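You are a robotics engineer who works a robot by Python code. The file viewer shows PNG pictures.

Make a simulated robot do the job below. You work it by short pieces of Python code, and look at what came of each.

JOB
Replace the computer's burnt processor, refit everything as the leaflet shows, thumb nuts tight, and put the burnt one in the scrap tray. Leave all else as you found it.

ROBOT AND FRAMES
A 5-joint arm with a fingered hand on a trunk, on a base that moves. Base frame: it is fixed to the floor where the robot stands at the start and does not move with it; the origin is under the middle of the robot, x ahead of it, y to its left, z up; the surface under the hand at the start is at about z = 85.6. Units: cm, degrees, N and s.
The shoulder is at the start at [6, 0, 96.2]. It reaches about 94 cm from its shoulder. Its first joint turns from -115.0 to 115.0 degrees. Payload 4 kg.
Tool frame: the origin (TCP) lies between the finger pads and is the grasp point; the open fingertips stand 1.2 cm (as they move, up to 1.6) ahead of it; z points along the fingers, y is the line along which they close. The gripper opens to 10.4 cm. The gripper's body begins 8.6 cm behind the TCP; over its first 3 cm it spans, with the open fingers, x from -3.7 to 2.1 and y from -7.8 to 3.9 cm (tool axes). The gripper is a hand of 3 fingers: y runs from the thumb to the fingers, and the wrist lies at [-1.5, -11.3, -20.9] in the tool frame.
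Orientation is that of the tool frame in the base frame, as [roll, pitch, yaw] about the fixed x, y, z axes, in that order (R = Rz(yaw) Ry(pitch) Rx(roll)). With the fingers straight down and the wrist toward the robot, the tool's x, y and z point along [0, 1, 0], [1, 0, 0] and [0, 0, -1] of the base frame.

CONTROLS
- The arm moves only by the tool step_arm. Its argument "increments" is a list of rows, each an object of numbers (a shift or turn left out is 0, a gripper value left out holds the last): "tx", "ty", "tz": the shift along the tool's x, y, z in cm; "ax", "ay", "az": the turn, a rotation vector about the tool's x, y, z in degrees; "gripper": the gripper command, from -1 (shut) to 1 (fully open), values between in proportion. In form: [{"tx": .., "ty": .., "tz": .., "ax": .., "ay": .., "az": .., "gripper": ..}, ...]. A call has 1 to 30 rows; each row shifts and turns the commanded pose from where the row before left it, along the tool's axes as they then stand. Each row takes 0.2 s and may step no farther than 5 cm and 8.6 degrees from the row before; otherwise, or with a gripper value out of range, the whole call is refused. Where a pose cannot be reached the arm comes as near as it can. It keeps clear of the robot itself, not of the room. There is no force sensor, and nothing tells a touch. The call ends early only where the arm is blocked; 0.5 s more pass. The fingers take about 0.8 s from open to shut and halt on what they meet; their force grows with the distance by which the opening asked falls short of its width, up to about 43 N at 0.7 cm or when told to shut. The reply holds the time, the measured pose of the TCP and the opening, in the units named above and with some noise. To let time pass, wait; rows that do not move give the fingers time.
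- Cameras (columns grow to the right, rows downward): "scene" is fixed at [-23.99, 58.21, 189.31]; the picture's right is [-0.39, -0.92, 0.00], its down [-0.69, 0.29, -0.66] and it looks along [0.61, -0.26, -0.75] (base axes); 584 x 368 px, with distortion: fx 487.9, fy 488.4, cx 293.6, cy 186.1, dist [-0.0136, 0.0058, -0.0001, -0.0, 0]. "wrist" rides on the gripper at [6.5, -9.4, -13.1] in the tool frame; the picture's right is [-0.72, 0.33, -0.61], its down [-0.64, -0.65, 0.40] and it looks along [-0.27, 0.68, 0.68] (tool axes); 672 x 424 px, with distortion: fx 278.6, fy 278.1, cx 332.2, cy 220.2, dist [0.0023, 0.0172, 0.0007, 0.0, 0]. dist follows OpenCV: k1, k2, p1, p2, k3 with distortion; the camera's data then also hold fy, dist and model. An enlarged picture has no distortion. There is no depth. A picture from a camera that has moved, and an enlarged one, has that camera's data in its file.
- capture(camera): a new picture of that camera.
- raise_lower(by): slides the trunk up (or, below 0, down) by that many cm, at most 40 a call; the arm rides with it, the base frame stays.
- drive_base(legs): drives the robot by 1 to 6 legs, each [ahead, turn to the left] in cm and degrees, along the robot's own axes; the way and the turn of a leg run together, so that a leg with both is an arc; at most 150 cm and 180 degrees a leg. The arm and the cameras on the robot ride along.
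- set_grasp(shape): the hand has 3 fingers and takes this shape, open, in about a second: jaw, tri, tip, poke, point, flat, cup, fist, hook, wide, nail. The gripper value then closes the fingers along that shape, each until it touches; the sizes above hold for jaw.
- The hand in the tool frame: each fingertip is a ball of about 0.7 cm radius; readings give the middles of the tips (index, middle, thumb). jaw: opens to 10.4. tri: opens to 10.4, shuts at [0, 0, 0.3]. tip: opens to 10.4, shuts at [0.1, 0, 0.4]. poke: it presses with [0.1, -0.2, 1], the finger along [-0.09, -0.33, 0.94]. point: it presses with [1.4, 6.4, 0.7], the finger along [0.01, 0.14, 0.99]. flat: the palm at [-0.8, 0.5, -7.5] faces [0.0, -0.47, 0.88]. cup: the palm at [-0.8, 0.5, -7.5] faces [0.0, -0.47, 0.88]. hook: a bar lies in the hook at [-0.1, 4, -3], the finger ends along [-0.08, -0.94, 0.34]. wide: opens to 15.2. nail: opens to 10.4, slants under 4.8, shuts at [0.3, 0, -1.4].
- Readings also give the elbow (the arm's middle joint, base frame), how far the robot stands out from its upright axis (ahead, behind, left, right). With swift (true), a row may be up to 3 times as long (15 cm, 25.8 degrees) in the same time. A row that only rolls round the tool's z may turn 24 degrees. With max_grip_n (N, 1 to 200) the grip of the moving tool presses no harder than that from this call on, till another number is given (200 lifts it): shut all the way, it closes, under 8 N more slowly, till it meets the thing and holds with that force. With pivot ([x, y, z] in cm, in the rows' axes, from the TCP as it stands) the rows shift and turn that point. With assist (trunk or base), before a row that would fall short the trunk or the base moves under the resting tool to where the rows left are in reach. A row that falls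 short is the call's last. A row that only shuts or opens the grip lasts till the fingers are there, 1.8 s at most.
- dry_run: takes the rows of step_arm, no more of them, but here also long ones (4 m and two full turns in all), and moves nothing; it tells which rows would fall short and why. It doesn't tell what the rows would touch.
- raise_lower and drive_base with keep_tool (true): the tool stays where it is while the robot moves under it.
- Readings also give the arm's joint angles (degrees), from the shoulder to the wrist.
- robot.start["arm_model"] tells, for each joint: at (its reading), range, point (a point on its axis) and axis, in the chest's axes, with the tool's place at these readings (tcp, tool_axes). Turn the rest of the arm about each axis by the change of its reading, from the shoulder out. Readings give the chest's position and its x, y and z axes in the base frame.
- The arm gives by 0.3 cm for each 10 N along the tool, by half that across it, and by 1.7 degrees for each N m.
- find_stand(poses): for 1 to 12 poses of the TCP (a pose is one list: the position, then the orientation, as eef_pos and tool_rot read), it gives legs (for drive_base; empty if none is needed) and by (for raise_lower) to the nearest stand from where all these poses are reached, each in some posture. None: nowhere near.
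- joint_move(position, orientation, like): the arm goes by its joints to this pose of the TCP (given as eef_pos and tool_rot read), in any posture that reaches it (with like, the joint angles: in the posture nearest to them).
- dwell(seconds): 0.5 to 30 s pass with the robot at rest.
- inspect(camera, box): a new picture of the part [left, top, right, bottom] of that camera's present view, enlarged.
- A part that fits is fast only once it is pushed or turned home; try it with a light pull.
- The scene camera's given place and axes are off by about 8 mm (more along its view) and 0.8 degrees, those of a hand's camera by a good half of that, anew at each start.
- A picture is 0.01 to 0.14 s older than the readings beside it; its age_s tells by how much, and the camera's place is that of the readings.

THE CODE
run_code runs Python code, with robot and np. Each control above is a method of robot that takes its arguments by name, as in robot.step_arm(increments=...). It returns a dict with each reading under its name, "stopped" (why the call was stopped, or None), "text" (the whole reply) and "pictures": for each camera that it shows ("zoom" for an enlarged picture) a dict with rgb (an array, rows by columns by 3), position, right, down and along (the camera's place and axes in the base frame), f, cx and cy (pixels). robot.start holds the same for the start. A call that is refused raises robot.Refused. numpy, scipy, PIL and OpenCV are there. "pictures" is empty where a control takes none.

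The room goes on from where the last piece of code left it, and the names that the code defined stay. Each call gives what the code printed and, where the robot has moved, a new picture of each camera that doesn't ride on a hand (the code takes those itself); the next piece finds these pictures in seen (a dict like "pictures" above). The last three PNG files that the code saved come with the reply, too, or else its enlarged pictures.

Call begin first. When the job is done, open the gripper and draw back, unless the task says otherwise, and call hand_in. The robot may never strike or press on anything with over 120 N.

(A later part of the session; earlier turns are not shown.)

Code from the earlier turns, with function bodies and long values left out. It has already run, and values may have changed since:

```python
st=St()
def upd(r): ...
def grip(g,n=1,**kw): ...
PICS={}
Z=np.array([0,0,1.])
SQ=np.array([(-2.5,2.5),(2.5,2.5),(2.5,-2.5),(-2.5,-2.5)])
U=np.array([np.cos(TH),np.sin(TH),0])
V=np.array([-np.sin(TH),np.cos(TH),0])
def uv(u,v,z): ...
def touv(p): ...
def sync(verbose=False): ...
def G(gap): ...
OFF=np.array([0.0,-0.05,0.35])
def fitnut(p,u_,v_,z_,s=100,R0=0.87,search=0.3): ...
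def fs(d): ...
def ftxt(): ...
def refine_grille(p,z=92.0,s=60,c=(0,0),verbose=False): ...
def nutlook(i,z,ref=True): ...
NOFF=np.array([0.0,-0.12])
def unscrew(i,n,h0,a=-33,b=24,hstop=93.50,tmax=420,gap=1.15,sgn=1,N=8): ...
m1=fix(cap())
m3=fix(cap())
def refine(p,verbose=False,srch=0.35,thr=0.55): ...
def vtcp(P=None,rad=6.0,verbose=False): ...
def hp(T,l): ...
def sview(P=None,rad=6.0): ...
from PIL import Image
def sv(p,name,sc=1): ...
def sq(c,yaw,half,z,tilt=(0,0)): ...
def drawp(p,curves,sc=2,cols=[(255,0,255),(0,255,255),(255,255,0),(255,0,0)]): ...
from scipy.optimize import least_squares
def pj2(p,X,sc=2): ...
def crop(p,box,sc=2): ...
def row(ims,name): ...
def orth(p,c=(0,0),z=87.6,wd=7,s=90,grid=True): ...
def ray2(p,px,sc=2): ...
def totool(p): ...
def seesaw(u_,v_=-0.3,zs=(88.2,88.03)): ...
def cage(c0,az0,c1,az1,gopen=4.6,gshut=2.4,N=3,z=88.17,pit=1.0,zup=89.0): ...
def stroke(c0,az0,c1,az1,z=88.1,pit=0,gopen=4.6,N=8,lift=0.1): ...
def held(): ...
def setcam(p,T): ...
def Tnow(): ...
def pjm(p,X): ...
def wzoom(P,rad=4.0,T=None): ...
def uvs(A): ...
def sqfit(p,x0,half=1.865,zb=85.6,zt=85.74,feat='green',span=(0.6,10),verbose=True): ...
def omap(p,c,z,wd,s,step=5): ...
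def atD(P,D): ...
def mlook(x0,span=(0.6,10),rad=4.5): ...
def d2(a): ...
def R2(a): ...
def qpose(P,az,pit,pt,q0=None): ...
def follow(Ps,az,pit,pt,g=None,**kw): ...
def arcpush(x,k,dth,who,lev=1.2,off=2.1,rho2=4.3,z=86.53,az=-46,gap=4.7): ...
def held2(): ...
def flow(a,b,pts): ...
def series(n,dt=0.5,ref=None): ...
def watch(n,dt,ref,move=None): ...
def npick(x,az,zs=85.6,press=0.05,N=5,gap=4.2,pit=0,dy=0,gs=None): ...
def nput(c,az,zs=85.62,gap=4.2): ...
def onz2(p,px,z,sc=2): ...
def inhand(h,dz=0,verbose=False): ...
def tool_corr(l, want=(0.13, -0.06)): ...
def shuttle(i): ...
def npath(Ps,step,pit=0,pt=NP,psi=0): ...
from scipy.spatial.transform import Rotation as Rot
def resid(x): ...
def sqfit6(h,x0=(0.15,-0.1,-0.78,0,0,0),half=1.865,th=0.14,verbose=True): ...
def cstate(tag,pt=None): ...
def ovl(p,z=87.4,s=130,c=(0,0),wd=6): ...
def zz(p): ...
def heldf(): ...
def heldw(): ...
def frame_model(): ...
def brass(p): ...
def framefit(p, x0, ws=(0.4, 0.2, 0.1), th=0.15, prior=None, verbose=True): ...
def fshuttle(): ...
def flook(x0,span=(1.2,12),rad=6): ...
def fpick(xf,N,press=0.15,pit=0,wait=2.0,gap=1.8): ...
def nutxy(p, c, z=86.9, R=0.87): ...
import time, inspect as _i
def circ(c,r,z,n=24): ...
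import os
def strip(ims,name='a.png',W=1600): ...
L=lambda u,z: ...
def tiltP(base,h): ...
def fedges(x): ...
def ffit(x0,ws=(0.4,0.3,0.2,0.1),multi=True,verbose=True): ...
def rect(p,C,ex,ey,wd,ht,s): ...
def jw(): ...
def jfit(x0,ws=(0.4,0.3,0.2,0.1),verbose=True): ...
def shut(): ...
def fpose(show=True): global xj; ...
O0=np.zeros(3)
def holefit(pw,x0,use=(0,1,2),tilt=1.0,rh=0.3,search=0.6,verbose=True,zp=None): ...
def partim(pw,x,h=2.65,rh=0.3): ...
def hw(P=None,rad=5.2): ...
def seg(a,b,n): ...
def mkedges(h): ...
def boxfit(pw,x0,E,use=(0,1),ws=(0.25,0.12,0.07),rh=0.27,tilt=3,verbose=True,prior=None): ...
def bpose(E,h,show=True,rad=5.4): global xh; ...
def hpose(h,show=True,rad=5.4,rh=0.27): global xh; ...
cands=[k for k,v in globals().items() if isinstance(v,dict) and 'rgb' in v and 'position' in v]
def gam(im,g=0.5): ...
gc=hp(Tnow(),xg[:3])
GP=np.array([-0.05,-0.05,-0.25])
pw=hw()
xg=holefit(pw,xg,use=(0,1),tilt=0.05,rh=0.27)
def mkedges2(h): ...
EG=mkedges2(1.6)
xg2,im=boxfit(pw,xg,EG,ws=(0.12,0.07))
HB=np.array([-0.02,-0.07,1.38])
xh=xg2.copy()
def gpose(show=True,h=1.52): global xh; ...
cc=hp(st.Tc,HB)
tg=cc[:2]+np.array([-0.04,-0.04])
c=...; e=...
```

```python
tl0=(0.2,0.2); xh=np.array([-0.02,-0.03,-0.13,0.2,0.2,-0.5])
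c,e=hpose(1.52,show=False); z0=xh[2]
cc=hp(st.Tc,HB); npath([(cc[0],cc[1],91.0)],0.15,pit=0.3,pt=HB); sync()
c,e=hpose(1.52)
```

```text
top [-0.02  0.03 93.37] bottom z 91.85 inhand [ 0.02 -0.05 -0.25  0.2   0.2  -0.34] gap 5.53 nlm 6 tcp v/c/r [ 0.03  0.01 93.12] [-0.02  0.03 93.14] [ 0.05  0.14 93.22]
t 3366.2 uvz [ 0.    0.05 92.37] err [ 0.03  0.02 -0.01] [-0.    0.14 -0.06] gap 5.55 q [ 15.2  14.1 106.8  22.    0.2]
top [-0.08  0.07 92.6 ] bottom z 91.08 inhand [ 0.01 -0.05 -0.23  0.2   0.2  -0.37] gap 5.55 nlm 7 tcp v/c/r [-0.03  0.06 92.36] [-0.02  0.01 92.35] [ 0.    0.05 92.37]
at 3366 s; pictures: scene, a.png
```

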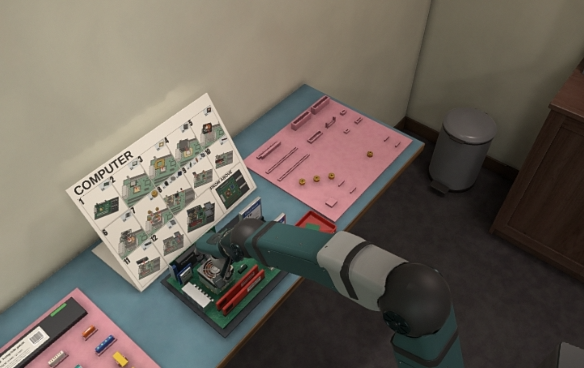

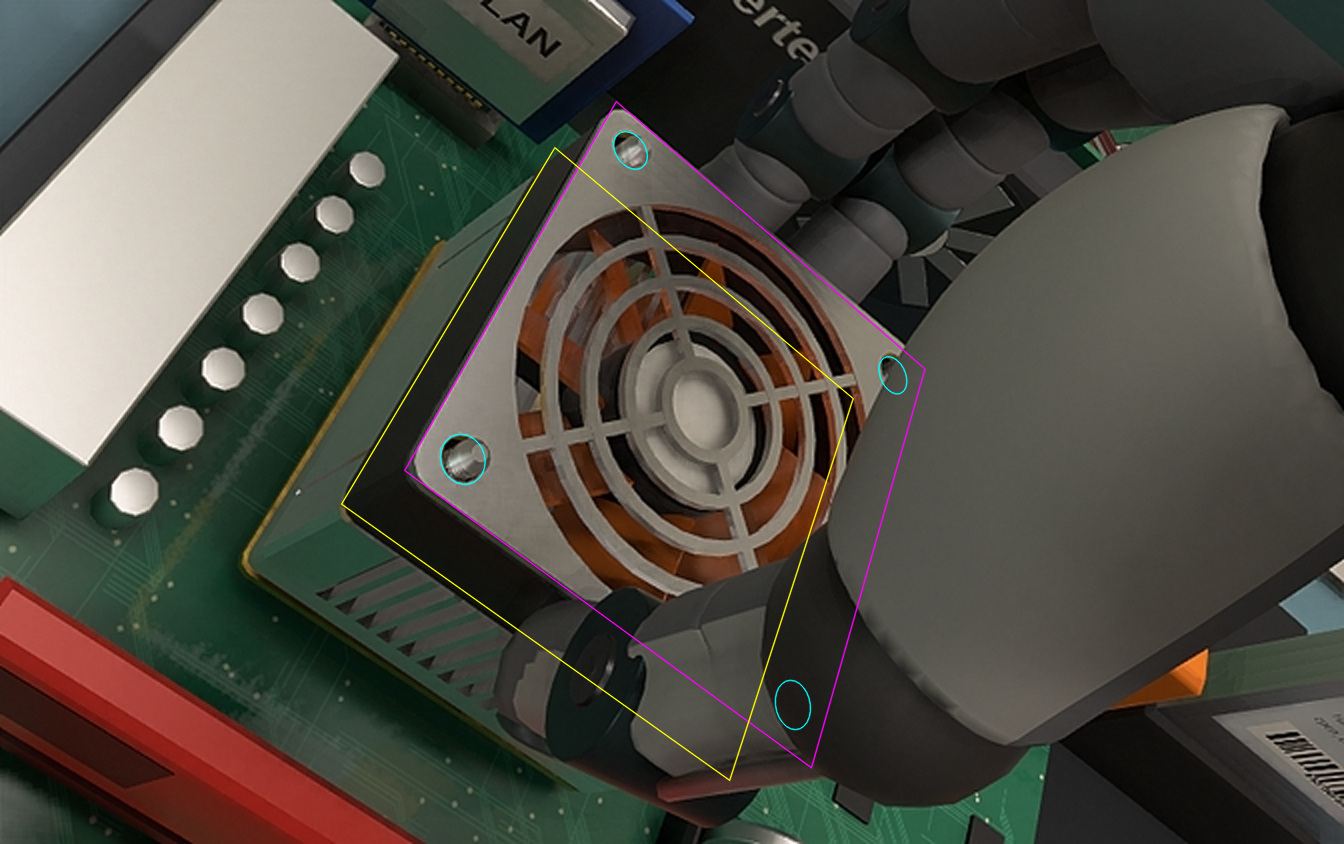

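```python
cc=hp(st.Tc,HB); npath([(cc[0]+0.03,cc[1]-0.03,90.3)],0.14,pit=0.3,pt=HB); sync()
c,e=hpose(1.52,show=False)
grip(G(6.8),3); c,e=hpose(1.52,show=False)
npath([(0.0,0.0,93),(0,0,96.5)],0.7,pit=0,pt=O0); sync()
p=vtcp(); pw=setcam(wzoom(uv(0,0,91),5.0),p['Tv'])
pt_=setcam(pw,np.eye(4)); xg=holefit(pt_,[0,0,4.4,0,0,0],tilt=0.2,rh=0.27,search=0.4); xg2,im=boxfit(pt_,xg,EG,ws=(0.12,0.07),use=(0,1,2)); print(hp(p['Tv'],xg[:3]),hp(p['Tv'],xg2[:3]))
Image.fromarray(drawp(pw,[sq((0,0),0,3.0,92.0),sq((0,0),0,3.0,90.55)],sc=2)).save('a.png')
```

```text
t 3367.4 uvz [ 0.1  -0.   91.94] err [0.09 0.01 0.26] [-0.    0.14 -0.02] gap 5.6 q [ 15.2  14.5 107.   21.3   0.2]
top [-0.16 -0.24 91.96] bottom z 90.44 inhand [-0.29 -0.19 -0.03  0.2   0.2   4.06] gap 5.6 nlm 7 tcp v/c/r [ 0.03  0.04 91.93] [ 0.01 -0.01 91.72] [ 0.1  -0.   91.94]
t 3368.7 uvz [ 0.   -0.02 91.93] err [-0.01 -0.01  0.21] [ 0.01  0.14 -0.1 ] gap 6.94 q [ 15.3  14.7 107.1  21.1   0.1]
top [ 0.01 -0.84 90.92] bottom z 89.40 inhand [-0.81 -0.05  0.85  0.2   0.2  11.33] gap 6.94 nlm 7 tcp v/c/r [ 0.06 -0.03 91.77] [ 0.01 -0.01 91.72] [ 0.   -0.02 91.93]
t 3370.6 uvz [ 0.06  0.1  96.68] err [0.06 0.1  0.18] [-0.   -0.16 -0.04] gap 6.94 q [ 15.2  11.5 103.   28.3   0.2]
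holes [-0.11  0.02  4.58  0.1  -0.1  -0.66] res 1.0 gap 6.94
box [-0.07 -0.05  4.42  0.63 -0.14 -0.67] n 70 / 72 med 0.17 gap 6.94
[ 0.04 -0.04 92.  ] [-0.04  0.   92.16]
at 3371 s; pictures: scene, a.png
```

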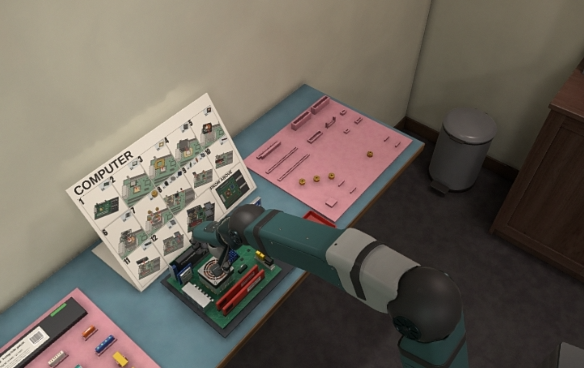

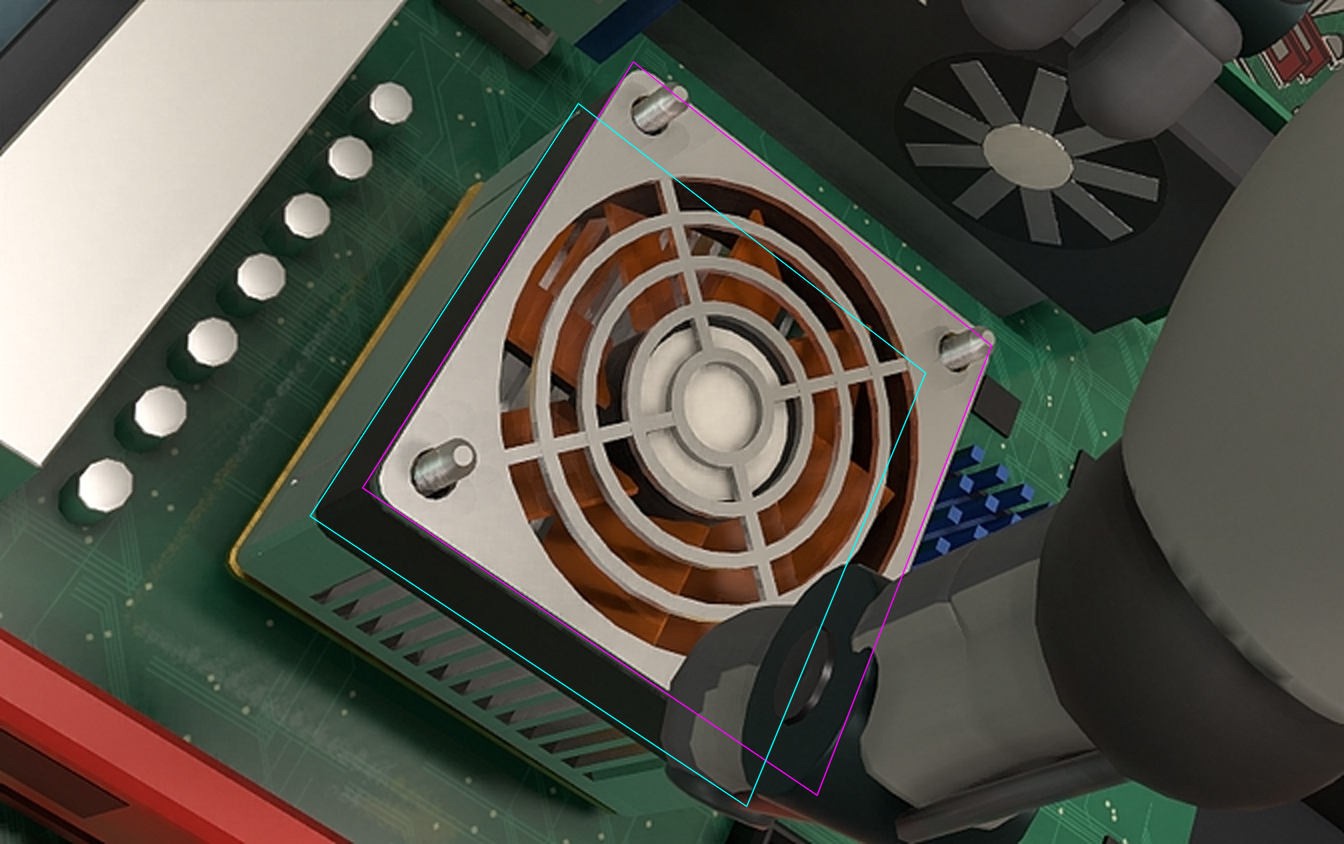

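```python
PNOW=p
strip([PICS[k]['rgb'] for k in ('w3','w4','w5')],'a.png'); strip([PICS['z1']['rgb'],m1['rgb'],m3['rgb']],'b.png')
```

```text
at 3371 s; pictures: a.png, b.png
```

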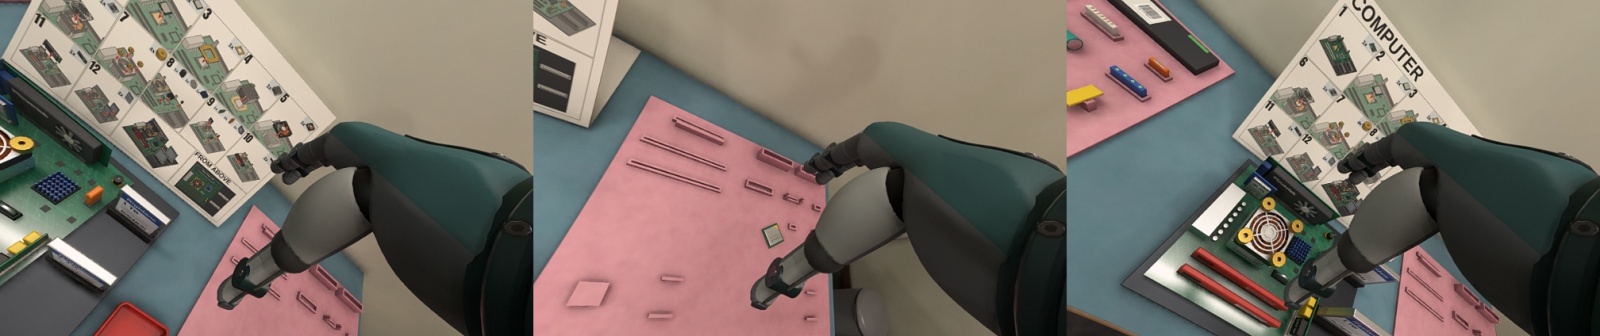

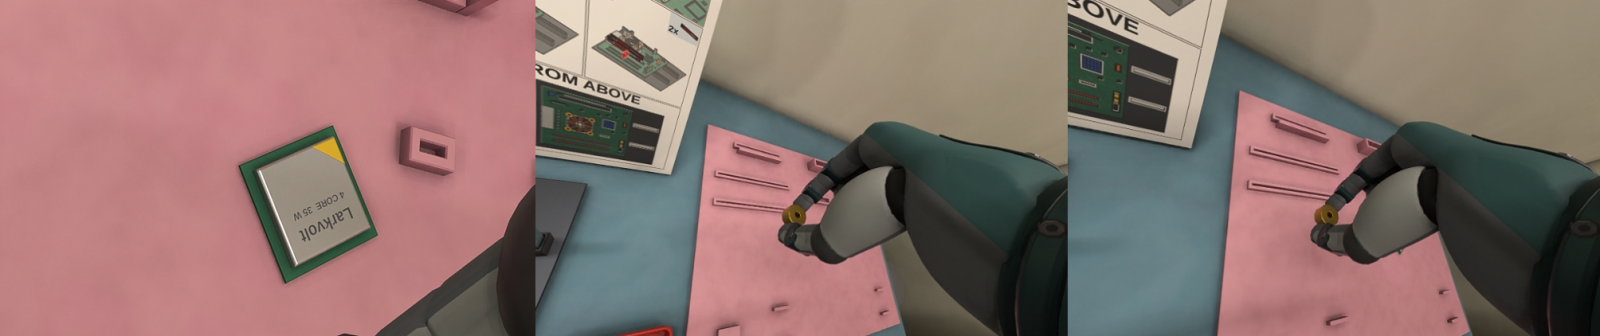

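```python
print(len(os.listdir('pics')), sorted(os.listdir('pics'))[:5])
print('now'); refine_grille(PNOW,verbose=True)
for k in cands:
    q_=globals()[k]
    if not isinstance(q_,dict) or 'rgb' not in q_: continue
    try:
        pos=touv(np.array(q_['position']))
        if not(-14<pos[0]<-4 and 2<pos[1]<12 and 100<pos[2]<125): continue
        q2=refine(q_)
        if 'Tv' in q2: print(k,pos,q2['nlm'],end=' '); refine_grille(q2,verbose=True)
    except Exception as e: print(k,'err',e)
```

```text
3388 ['000_scene.json', '000_scene.png', '000_wrist.json', '000_wrist.png', '001_scene.json']
now
grille shift 0.03 -0.04 3511
p [ -9.74   6.86 110.09] 8 grille shift 0.034 -0.042 3594
p0 [-11.05   6.74 101.88] 7 grille shift 0.4 0.297 56
FANOFF [ -9.61   6.72 108.3 ] 4 grille shift -0.035 0.367 180
HSOFF [ -9.76   6.75 109.37] 5 grille shift -0.257 0.246 135
FRG [ -9.64   6.79 101.65] 7 grille shift 0.4 0.378 56
pA [ -9.7    6.96 108.07] 9 grille shift 0.097 -0.123 113
pB [ -9.75   7.02 113.09] 10 grille shift -0.222 0.105 70
pc [ -9.18   6.82 100.33] 7 grille shift 0.196 -0.257 61
at 3371 s; pictures: none, as the robot has not moved
```

```python
import json
L_=sorted([f for f in os.listdir('pics') if f.endswith('zoom.json')],key=lambda f:int(f.split('_')[0]))
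def loadp(f):
    j=json.load(open('pics/'+f)); q_={k:(np.array(v) if isinstance(v,list) else v) for k,v in j.items()}
    q_['rgb']=np.array(Image.open('pics/'+f.replace('.json','.png')).convert('RGB')); return q_
n=0
for f in L_[:420]:
    j=json.load(open('pics/'+f)); pos=touv(np.array(j['position']))
    if not(-13<pos[0]<-6 and 3<pos[1]<11 and 105<pos[2]<118 and j['f']<1000): continue
    q_=loadp(f); q_['T']=np.eye(4)
    try:
        q2=refine(q_)
        if 'Tv' in q2 and q2['nlm']>=5: print(f,pos,q2['nlm'],end=' '); refine_grille(q2,verbose=True); n+=1
    except Exception as e: print(f,'err',e); break
    if n>9: break
```

```text
272_zoom.json [ -6.12   4.4  117.58] 5 grille shift 0.026 -0.004 4280
273_zoom.json [ -6.12   4.4  117.58] 5 grille shift -0.005 -0.024 1588
279_zoom.json [-10.81   7.62 115.5 ] 7 grille shift 0.025 -0.017 3733
280_zoom.json [-10.81   7.62 115.5 ] 6 grille shift 0.003 -0.022 2551
350_zoom.json [-12.19   8.42 109.03] 8 grille shift 0.004 -0.028 1386
1368_zoom.json [ -9.07   3.46 111.79] 7 grille shift 0.054 -0.083 4234
1390_zoom.json [ -9.15   6.48 107.31] 5 grille shift 0.069 -0.111 3072
1441_zoom.json [ -9.36   6.48 111.22] 7 grille shift 0.288 -0.106 193
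1454_zoom.json [ -9.35   6.36 106.07] 5 grille shift 0.105 0.151 203
1457_zoom.json [ -9.35   6.48 109.03] 5 grille shift -0.257 0.246 135
at 3371 s; pictures: none, as the robot has not moved
```

```python
print(NOFF)
npath([(0,-4,102),(2,-34,102)],3.5,pt=O0)
r=robot.set_grasp(shape='tip'); upd(r); st.g=1.0
sync(); grip(G(3.0),2,max_grip_n=4)
npath([(0.0,-44.85,90)],3,pt=OFF); sync()
NUT={}; ims=[]
for k,c in enumerate([(-0.06,-44.84),(2.59,-41.28),(5.05,-37.8)]):
    p=wzoom(uv(*c,86.9),2.5); d=fitnut(p,*c,86.9,R0=.88); print(fs(d)); NUT[k]=(d['u'],d['v']); ims.append(d['im'])
strip(ims)
```

```text
[ 0.   -0.12]
t 3373.4 uvz [  1.91 -34.02 101.98] err [-0.09 -0.02 -0.02] [-0.1  -0.17 -0.01] gap 6.94 q [45.9 27.9 70.7 44.2  0.1]
t 3376.2 uvz [  1.9  -34.04 101.98] err [-0.16 -0.05 -0.  ] [-0.14 -0.15 -0.02] gap 3.01 q [45.9 27.9 70.8 44.1  0. ]
t 3377.9 uvz [  0.12 -44.92  90.27] err [ 0.08 -0.04 -0.08] [ 0.21  0.1  -0.03] gap 2.96 q [54.2 40.5 69.1 33.4  0.1]
u -0.08 v -44.90 R 0.854 ph 23.5 sc 3.78
u 2.56 v -41.34 R 0.851 ph 19.8 sc 4.88
u 4.96 v -37.79 R 0.851 ph 19.4 sc 4.88
at 3378 s; pictures: scene, a.png
```

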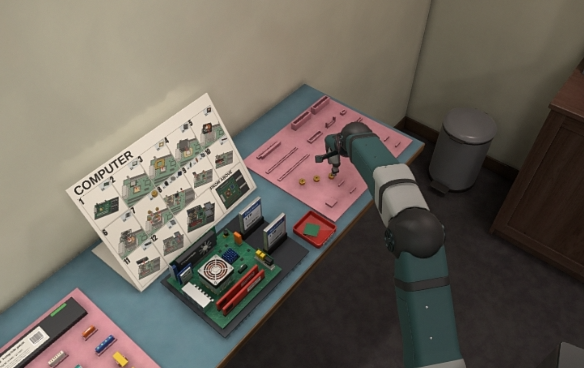

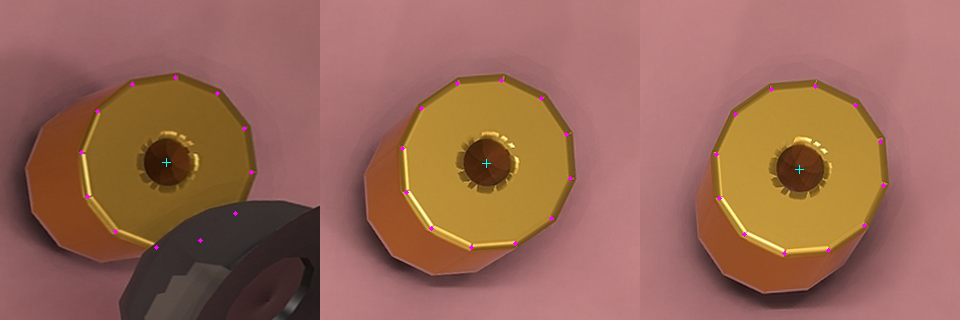

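```python
TP=np.eye(4); TP[:3,0]=V; TP[:3,1]=U; TP[:3,2]=-Z; TP[:3,3]=uv(0,0,90)
def nutin(zt):
    # nut top at tool z=zt -> its centre in tool x,y
    pw=setcam(wzoom(uv(*hp(st.Tc,(0,0,zt))),2.2),TP); d=fitnut(pw,0,0,90-zt,R0=0.87,search=0.4)
    print('nut in hand x %.2f y %.2f R %.3f ph %.0f sc %.1f'%(d['v'],d['u'],d['R'],d['ph'],d['score']),ftxt()); return np.array([d['v'],d['u'],zt]),d,pw
def picknut(c):
    npath([(*c,88.2)],0.8,pt=OFF); sync()
    l,d,pw=nutin(touv(Tnow()[:3,3])[2]-86.9); c2=hp(st.Tc,l)[:2]; print(c2)
    assert np.linalg.norm(c2-np.array(c))<0.35
    c2=0.5*(c2+np.array(c))
    npath([(*c2,86.5)],0.35,pt=OFF); zt=touv(Tnow()[:3,3])[2]-86.9
    l,d,pw=nutin(zt)
    if abs(l[0])>0.12:
        c2=c2+(hp(st.Tc,(l[0],0,0))-hp(st.Tc,(0,0,0)))[:2]; npath([(*c2,86.5)],0.3,pt=OFF); zt=touv(Tnow()[:3,3])[2]-86.9; l,d,pw=nutin(zt)
    grip(G(2.2),2,max_grip_n=4); grip(G(1.3),4); l,d,p1=nutin(zt)
    npath([(*c2,87.5)],0.2,pt=OFF); l,d,p2=nutin(zt)
    strip([pw,p1,p2]); return l,c2
ln,c2=picknut((-0.07,-44.87))
```

```text
t 3378.7 uvz [  0.15 -44.91  88.51] err [ 0.18 -0.   -0.04] [0.13 0.16 0.02] gap 2.96 q [54.2 41.5 70.5 31.   0.1]
nut in hand x -0.10 y -0.08 R 0.876 ph 3 sc 3.6 gap 2.96 sp 3.07 [0.02 2.22 0.4 ][-0.05 -2.25  0.28]
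[ -0.15 -44.91]
t 3380.0 uvz [ -0.1  -44.98  86.76] err [-0.03 -0.06 -0.09] [0.   0.01 0.15] gap 2.96 q [54.3 42.1 72.2 28.6  0. ]
nut in hand x 0.05 y -0.03 R 0.879 ph 3 sc 4.2 gap 2.96 sp 3.07 [0.02 2.22 0.4 ][-0.05 -2.25  0.28]
t 3381.3 uvz [ -0.11 -44.95  86.77] err [-0.04 -0.03 -0.08] [0.06 0.09 0.15] gap 2.06 q [54.3 42.1 72.2 28.7  0. ]
t 3382.3 uvz [ -0.1  -44.96  86.75] err [-0.03 -0.03 -0.1 ] [0.06 0.09 0.15] gap 1.58 q [54.3 42.1 72.1 28.7  0. ]
nut in hand x 0.02 y 0.05 R 0.884 ph 5 sc 3.5 gap 1.58 sp 1.36 [0.02 1.39 0.27][-0.06 -1.37  0.26]
t 3383.7 uvz [  0.05 -44.93  87.75] err [ 0.12 -0.01 -0.1 ] [0.07 0.09 0.15] gap 1.58 q [54.3 41.6 71.6 29.8  0. ]
nut in hand x 0.05 y 0.04 R 0.856 ph 4 sc 3.1 gap 1.58 sp 1.36 [0.02 1.39 0.27][-0.06 -1.37  0.26]
at 3384 s; pictures: scene, a.png
```

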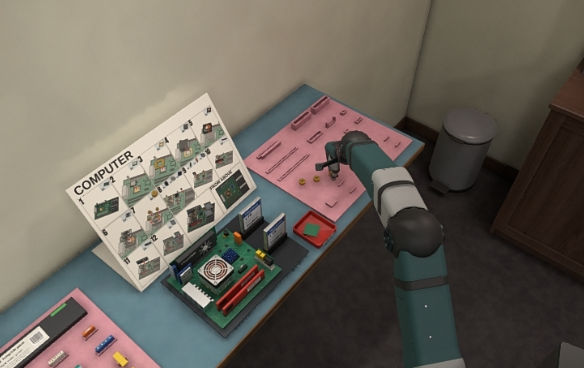

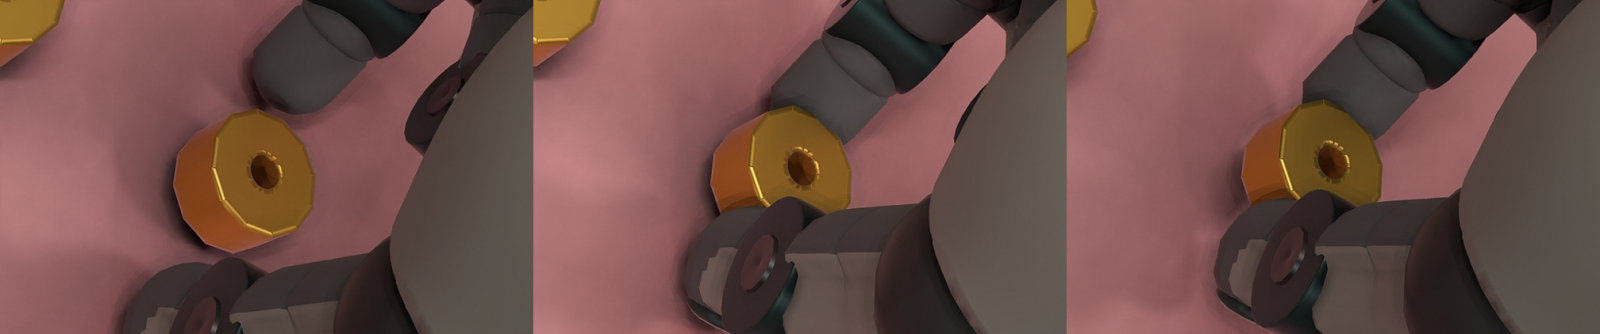

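```python
def carry(i,c2,l):
    sync(); npath([(*c2,90)],1.0,pt=l,)
    npath([(c2[0],c2[1],95),(1,-34,101.5),(SQ[i][0]*0.5,-7,101.5),(*SQ[i],97)],2.2,pt=l); sync()
    npath([(*SQ[i],94.6)],0.6,pt=l); sync()
def nstat(i,zt,name='a.png'):
    p=vtcp(); Tv=p['Tv']; l,d,pw=nutin(zt); c=hp(Tv,l)
    print('nut top',c.round(2),'off',(c[:2]-np.array(SQ[i])).round(2),'nlm',p['nlm'],'tcp v/c/r',touv(Tv[:3,3]).round(2),touv(st.Tc[:3,3]).round(2),touv(st.T[:3,3]).round(2))
    pv=setcam(wzoom(uv(*SQ[i],93.2),2.6),Tv)
    im=drawp(pv,[circ(c,0.88,c[2]),circ(c,0.88,c[2]-0.9),circ(c,0.46,c[2]-1.3),circ(SQ[i],0.1,92.77)],sc=1)
    s=sview(uv(*SQ[i],93.3),2.5); strip([im,drawp(s,[circ(c,0.88,c[2]),circ(c,0.46,c[2]-1.3),circ(SQ[i],0.1,92.77)],sc=1)],name)
    return l,c
carry(1,c2,ln); ln,c=nstat(1,ln[2])
```

```text
t 3384.6 uvz [ -0.3  -44.99  89.95] err [-0.13 -0.08  0.05] [-0.08  0.08  0.09] gap 1.58 q [54.5 40.1 70.4 32.5 -0.1]
t 3390.4 uvz [ 2.6   2.18 97.05] err [ 0.14 -0.26  0.14] [-0.21  0.03  0.22] gap 1.58 q [13.1 15.8 96.4 30.9 -0.4]
t 3391.7 uvz [ 2.63  2.24 94.65] err [ 0.17 -0.2   0.14] [-0.11 -0.07  0.22] gap 1.72 q [12.9 17.  98.8 27.2 -0.2]
nut in hand x -0.18 y -0.52 R 0.892 ph 5 sc 1.1 gap 1.72 sp 1.25 [0.11 1.42 0.42][ 0.11 -1.23  0.26]
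nut top [ 2.07  2.13 94.72] off [-0.43 -0.37] nlm 7 tcp v/c/r [ 2.59  2.34 94.63] [ 2.45  2.38 94.55] [ 2.63  2.24 94.65]
at 3392 s; pictures: scene, a.png
```

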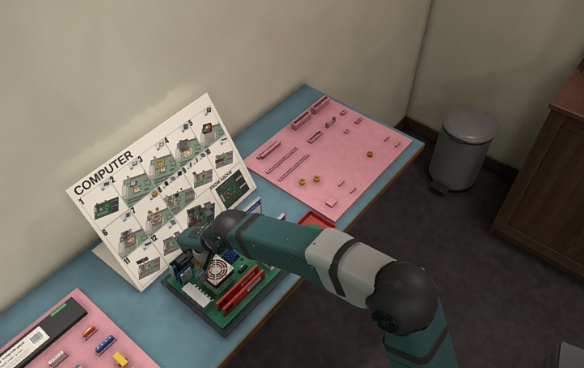

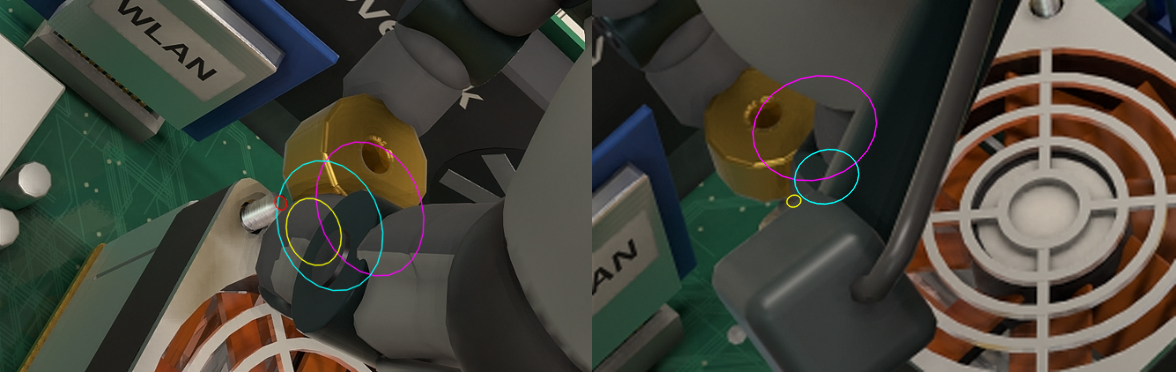

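```python
p=vtcp(); Tv=p['Tv']
pv=setcam(wzoom(uv(2.6,2.4,94.3),1.6),Tv); s=sview(uv(2.6,2.4,94.3),1.6)
sv(pv,'a.png',2); sv(s,'b.png',2); print(st.r['fingertips'])
```

```text
[[0.11, 1.42, 0.42], [-0.74, -0.35, -5.49], [0.11, -1.23, 0.26]]
at 3392 s; pictures: a.png, b.png
```

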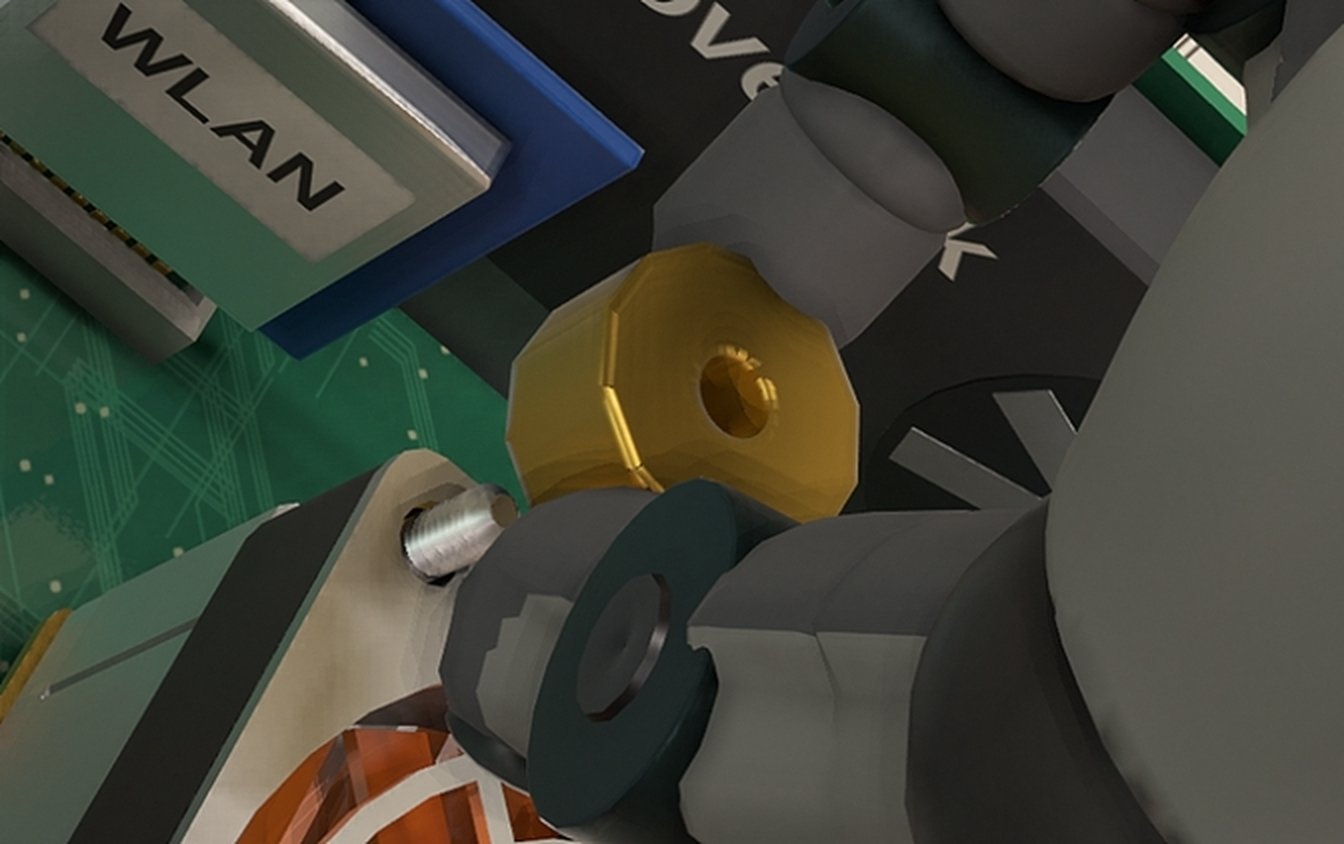

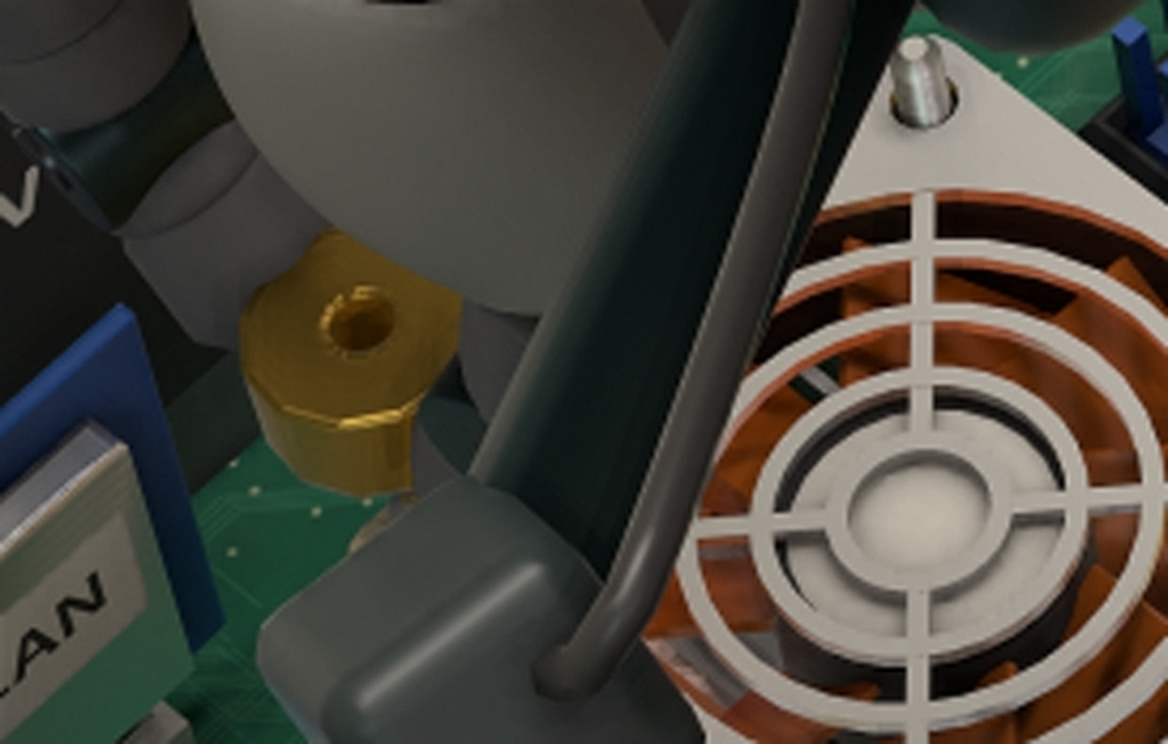

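```python
def nutpnp(views,x0,verbose=True):
    # views: list of (picture,[(k or 'c',level,px2x)])
    def pts(x,k,lv):
        R=Rot.from_rotvec(np.radians(x[3]*U+x[4]*V)).as_matrix()
        if k=='c': l=np.zeros(3)
        else: a=np.radians(x[5]+30*k); l=0.9*(U*np.cos(a)+V*np.sin(a))
        return uv(*x[:3])+R@(l-Z*lv)
    def res(x): return np.concatenate([(pjm(q_,pts(x,k,lv))[0]+0.5)*2-0.5-np.array(px) for q_,obs in views for k,lv,px in obs])
    best=min((least_squares(res,[*x0,0,0,ph],loss='soft_l1',f_scale=2) for ph in range(0,360,60)),key=lambda s:s.cost)
    if verbose: print(best.x.round(2),np.abs(best.fun).max().round(1))
    return best.x
xn=nutpnp([(pv,[(0,0.04,(710,242)),(1,0.04,(648,256)),(2,0.04,(611,310)),(3,0.04,(603,388)),(4,0.04,(634,470)),(8,0.04,(858,483)),(9,0.04,(859,407)),(1,0.86,(553,312)),(2,0.86,(513,363)),(3,0.86,(507,440)),('c',0,(738,391))]),(s,[('c',0,(358,322))])],(2.7,2.5,94.5))
print('tool',(np.linalg.inv(Tv)@np.r_[uv(*xn[:3]),1]).round(2))
```

```text
[  2.6    2.47  94.95  -0.75   5.   396.49] 12.9
tool [ 0.13  0.02 -0.32  1.  ]
at 3392 s; pictures: none, as the robot has not moved
```

```python
ob=[(0,0.04,(710,242)),(1,0.04,(648,256)),(2,0.04,(611,310)),(3,0.04,(603,388)),(4,0.04,(634,470)),(8,0.04,(858,483)),(9,0.04,(859,407)),(1,0.86,(553,312)),(2,0.86,(513,363)),(3,0.86,(507,440)),('c',0,(738,391))]
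xn=nutpnp([(pv,ob)],(2.7,2.5,94.5))
print('tool',(np.linalg.inv(Tv)@np.r_[uv(*xn[:3]),1]).round(2))
def nutcurves(x):
    R=Rot.from_rotvec(np.radians(x[3]*U+x[4]*V)).as_matrix(); a=np.radians(x[5]+30*np.arange(13))
    ring=lambda r,lv:uv(*x[:3])+(r*(np.outer(np.cos(a),U)+np.outer(np.sin(a),V))-Z*lv)@R.T
    return [ring(0.9,0.04),ring(0.9,0.86),ring(0.46,1.3),ring(0.23,0)]
Image.fromarray(drawp(pv,nutcurves(xn)+[circ(SQ[1],0.1,92.77)],sc=2)).save('a.png'); Image.fromarray(drawp(s,nutcurves(xn)+[circ(SQ[2],0.1,92.77)],sc=2)).save('b.png')
```

```text
[  2.6    2.47  94.95  -0.65   4.92 396.5 ] 5.4
tool [ 0.13  0.02 -0.33  1.  ]
at 3392 s; pictures: a.png, b.png
```

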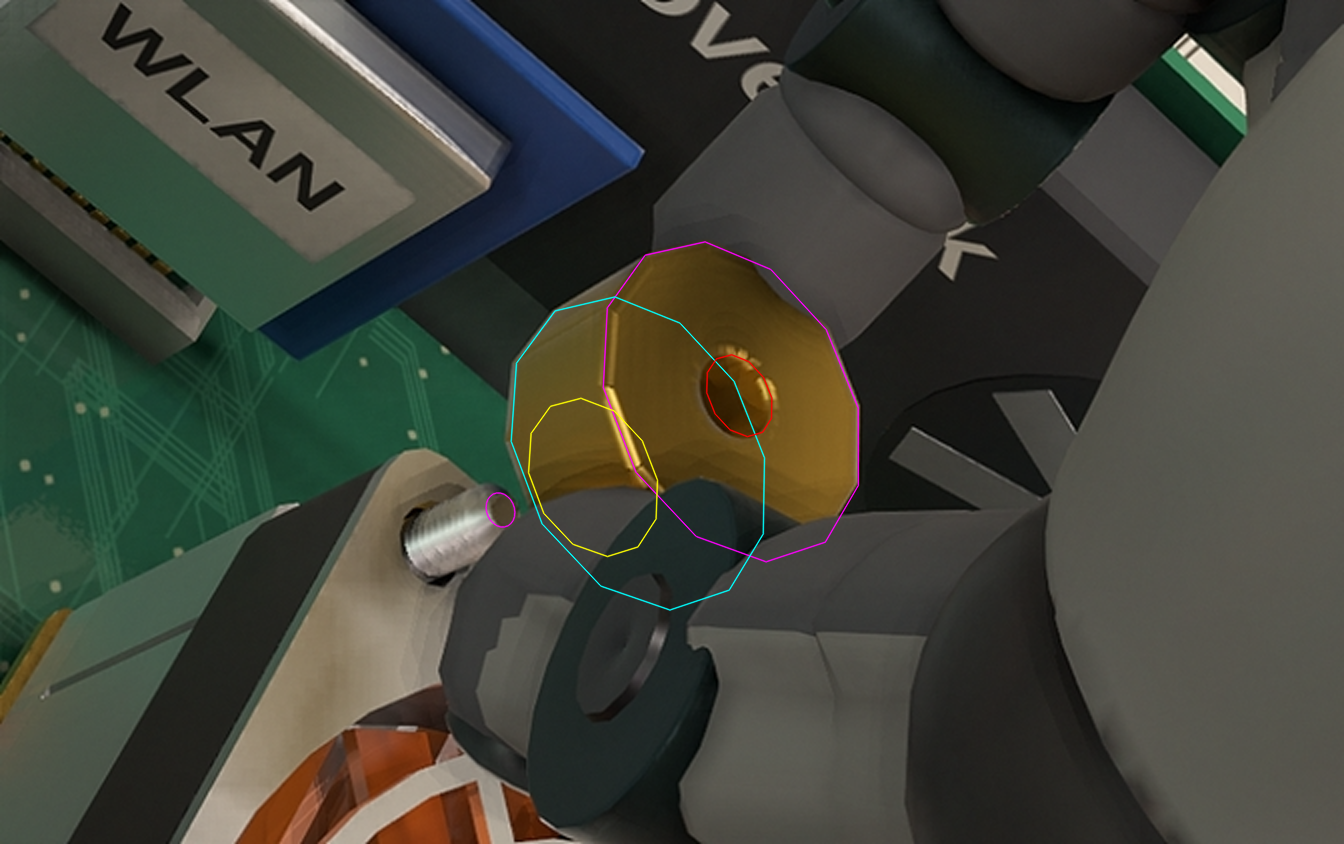

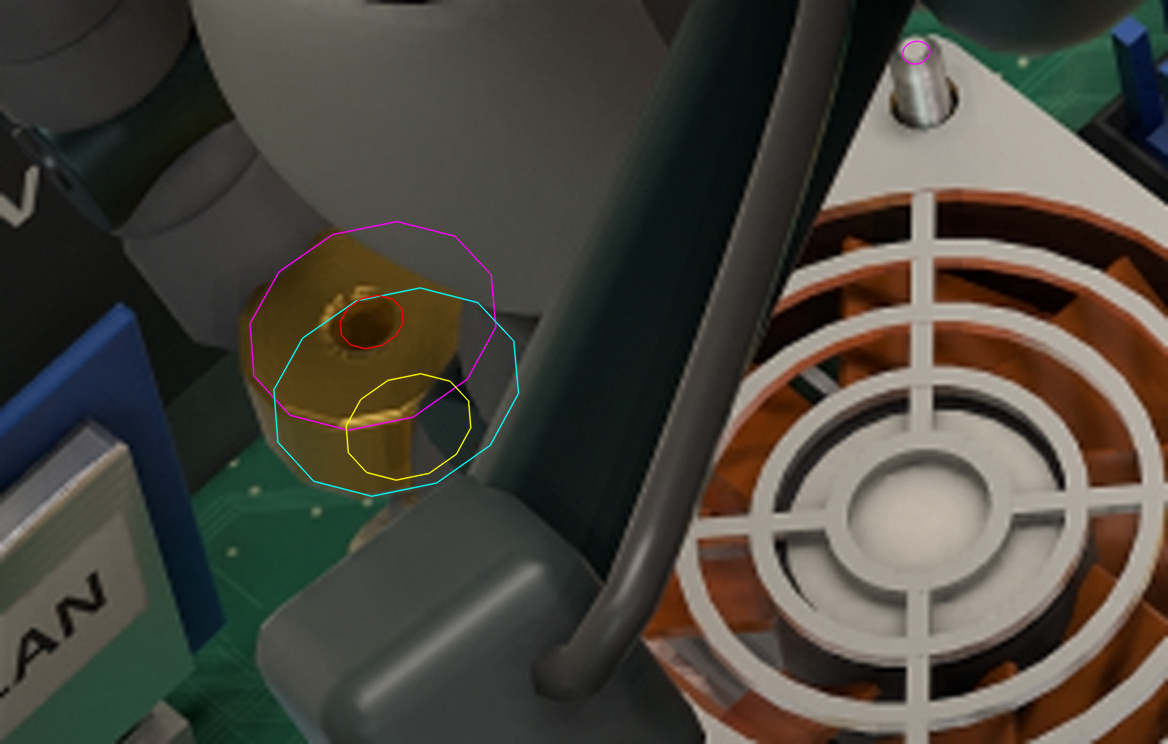

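```python
def nutin(zt,l0=(0.03,0.05),search=0.2):
    pw=setcam(wzoom(uv(*hp(st.Tc,(0,0,zt))),2.2),TP); d=fitnut(pw,l0[1],l0[0],90-zt,R0=0.87,search=search)
    print('nut in hand x %.2f y %.2f R %.3f ph %.0f sc %.1f'%(d['v'],d['u'],d['R'],d['ph'],d['score']),ftxt()); return np.array([d['v'],d['u'],zt]),d,pw
def nstat(i,l0,name='a.png'):
    p=vtcp(); Tv=p['Tv']; l,d,pw=nutin(l0[2],l0); c=hp(Tv,l)
    print('nut top',c.round(2),'off',(c[:2]-np.array(SQ[i])).round(2),'nlm',p['nlm'],'tcp v/c/r',touv(Tv[:3,3]).round(2),touv(st.Tc[:3,3]).round(2),touv(st.T[:3,3]).round(2))
    pv=setcam(wzoom(uv(*SQ[i],93.2),2.4),Tv)
    im=drawp(pv,[circ(c,0.88,c[2]),circ(c,0.88,c[2]-0.9),circ(c,0.46,c[2]-1.3),circ(SQ[i],0.1,92.77)],sc=1)
    s=sview(uv(*SQ[i],93.3),2.2); strip([im,s],name)
    return l,c,touv(Tv[:3,3])-touv(st.Tc[:3,3])
CL=np.array([0.06,0.01,1.13]); ln=np.array([0.06,0.12,-0.17])
npath([(2.45,2.55,93.0)],0.2,pit=2,pt=CL); sync()
ln,c,e=nstat(1,ln)
```

```text
t 3392.6 uvz [ 2.44  2.49 94.21] err [0.04 0.01 0.08] [-0.11  0.23  0.09] gap 1.48 q [ 12.8  16.2 101.5  23.5   0. ]
nut in hand x 0.12 y -0.01 R 0.907 ph 2 sc 3.0 gap 1.48 sp 1.38 [0.11 1.42 0.42][ 0.09 -1.36  0.26]
nut top [ 2.39  2.65 94.26] off [-0.11  0.15] nlm 8 tcp v/c/r [ 2.41  2.53 94.1 ] [ 2.41  2.49 94.11] [ 2.44  2.49 94.21]
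at 3393 s; pictures: scene, a.png
```

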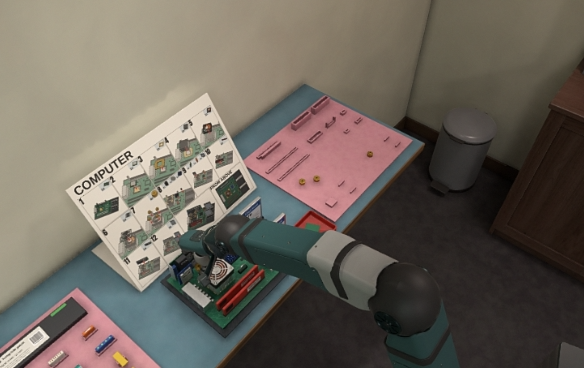

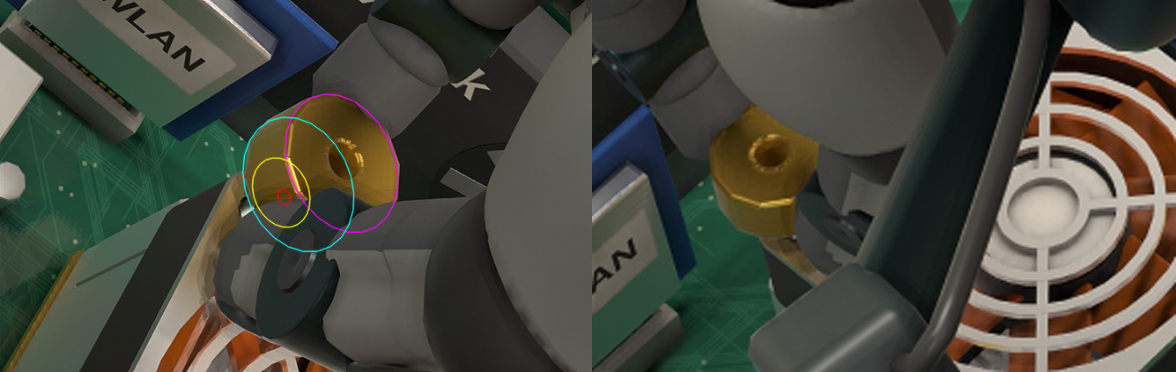

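```python
ln=np.array([0.10,0.015,-0.14]); cc=hp(st.Tc,ln); print(cc)
tg=cc[:2]+np.array([0.08,-0.12])
npath([(*tg,94.2),(*tg,93.75)],0.12,pit=1,pt=ln); sync()
ln2,c,e=nstat(1,ln)
```

```text
[ 2.42  2.59 94.25]
t 3394.2 uvz [ 2.47  2.38 93.56] err [-0.03  0.01 -0.05] [ 0.   -0.06  0.11] gap 1.47 q [ 12.9  17.  101.1  23.8   0. ]
nut in hand x 0.13 y -0.02 R 0.899 ph 4 sc 3.1 gap 1.47 sp 1.38 [0.11 1.42 0.42][ 0.09 -1.36  0.26]
nut top [ 2.43  2.53 93.68] off [-0.07  0.03] nlm 6 tcp v/c/r [ 2.46  2.41 93.54] [ 2.5   2.37 93.62] [ 2.47  2.38 93.56]
at 3394 s; pictures: scene, a.png
```

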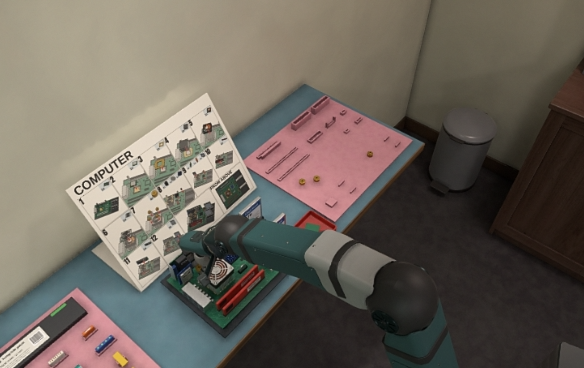

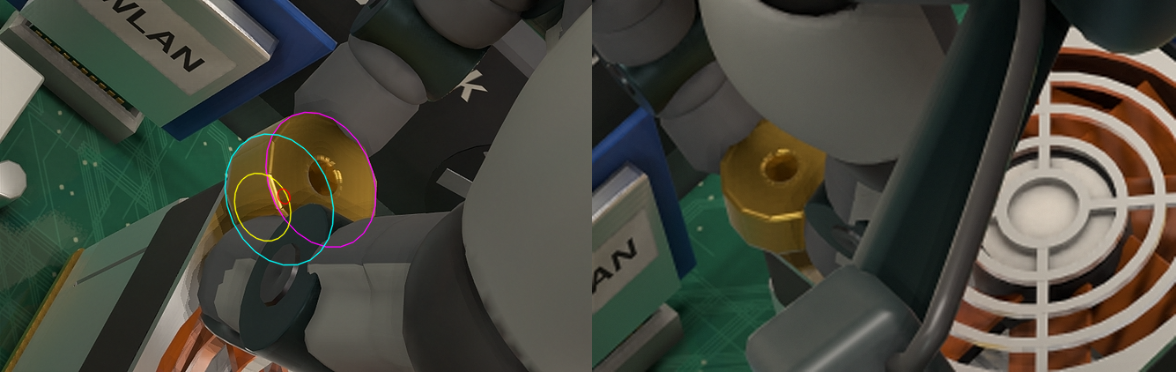

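```python
cc=hp(st.Tc,ln); npath([(cc[0]+0.04,cc[1]-0.02,93.58)],0.06,pit=0.5,pt=ln)
grip(G(3.1),4); sync()
d=nutlook(1,93.55); print(fs(d),'h %.3f lat %.2f'%(d['h'],d['lat']))
strip([d['p'],d['im'],sview(uv(*SQ[1],93.3),2.2)])
```

```text
t 3395.1 uvz [ 2.48  2.37 93.53] err [-0.05  0.02  0.09] [-0.    0.13  0.03] gap 1.58 q [ 12.9  17.4 100.4  24.9   0. ]
t 3396.7 uvz [ 2.52  2.39 93.53] err [-0.01  0.03  0.09] [-0.    0.13  0.03] gap 3.16 q [ 12.9  17.4 100.3  24.9   0. ]
u 2.51 v 2.54 R 0.906 ph 4.7 sc 4.55 h 93.537 lat 0.05
at 3397 s; pictures: scene, a.png
```

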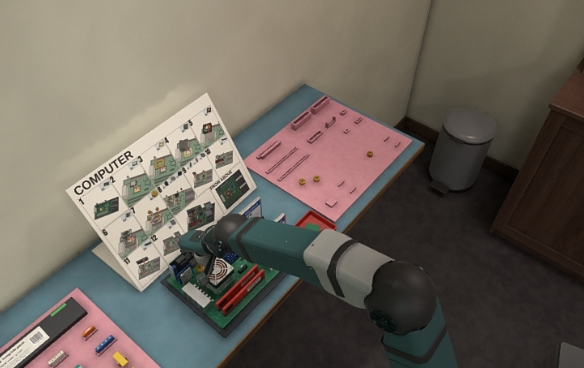

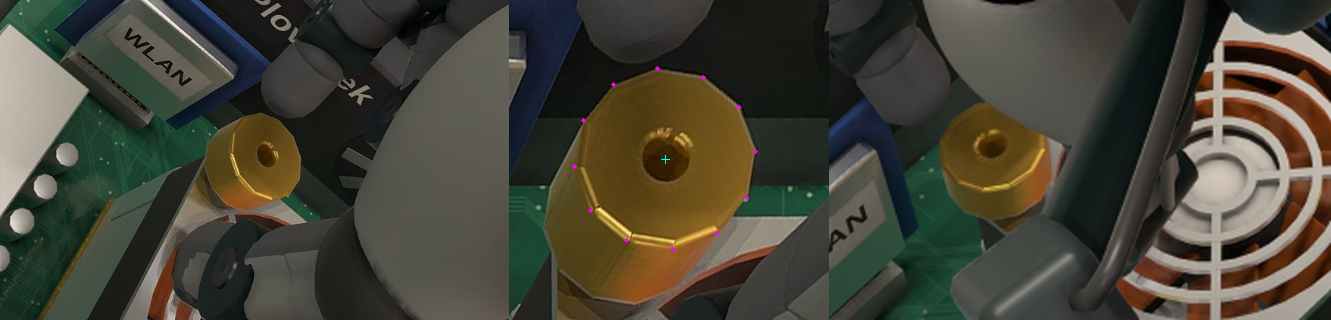

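```python
t0=time.time()
h1,free=unscrew(1,3,93.54,a=24,b=-33,hstop=93.1,sgn=-1)
print(time.time()-t0)
```

```text
0 sc 5.1 h 93.571 lat 0.05 ph 12 [-0.06 -0.03  0.1 ]
1 sc 5.3 h 93.564 lat 0.04 ph 23 [-0.13  0.2  -0.03]
2 sc 5.4 h 93.539 lat 0.04 ph 10 [ 0.12 -0.07  0.08]
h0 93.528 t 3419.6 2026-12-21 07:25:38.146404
63.90448832511902
at 3420 s; pictures: scene, a.png
```

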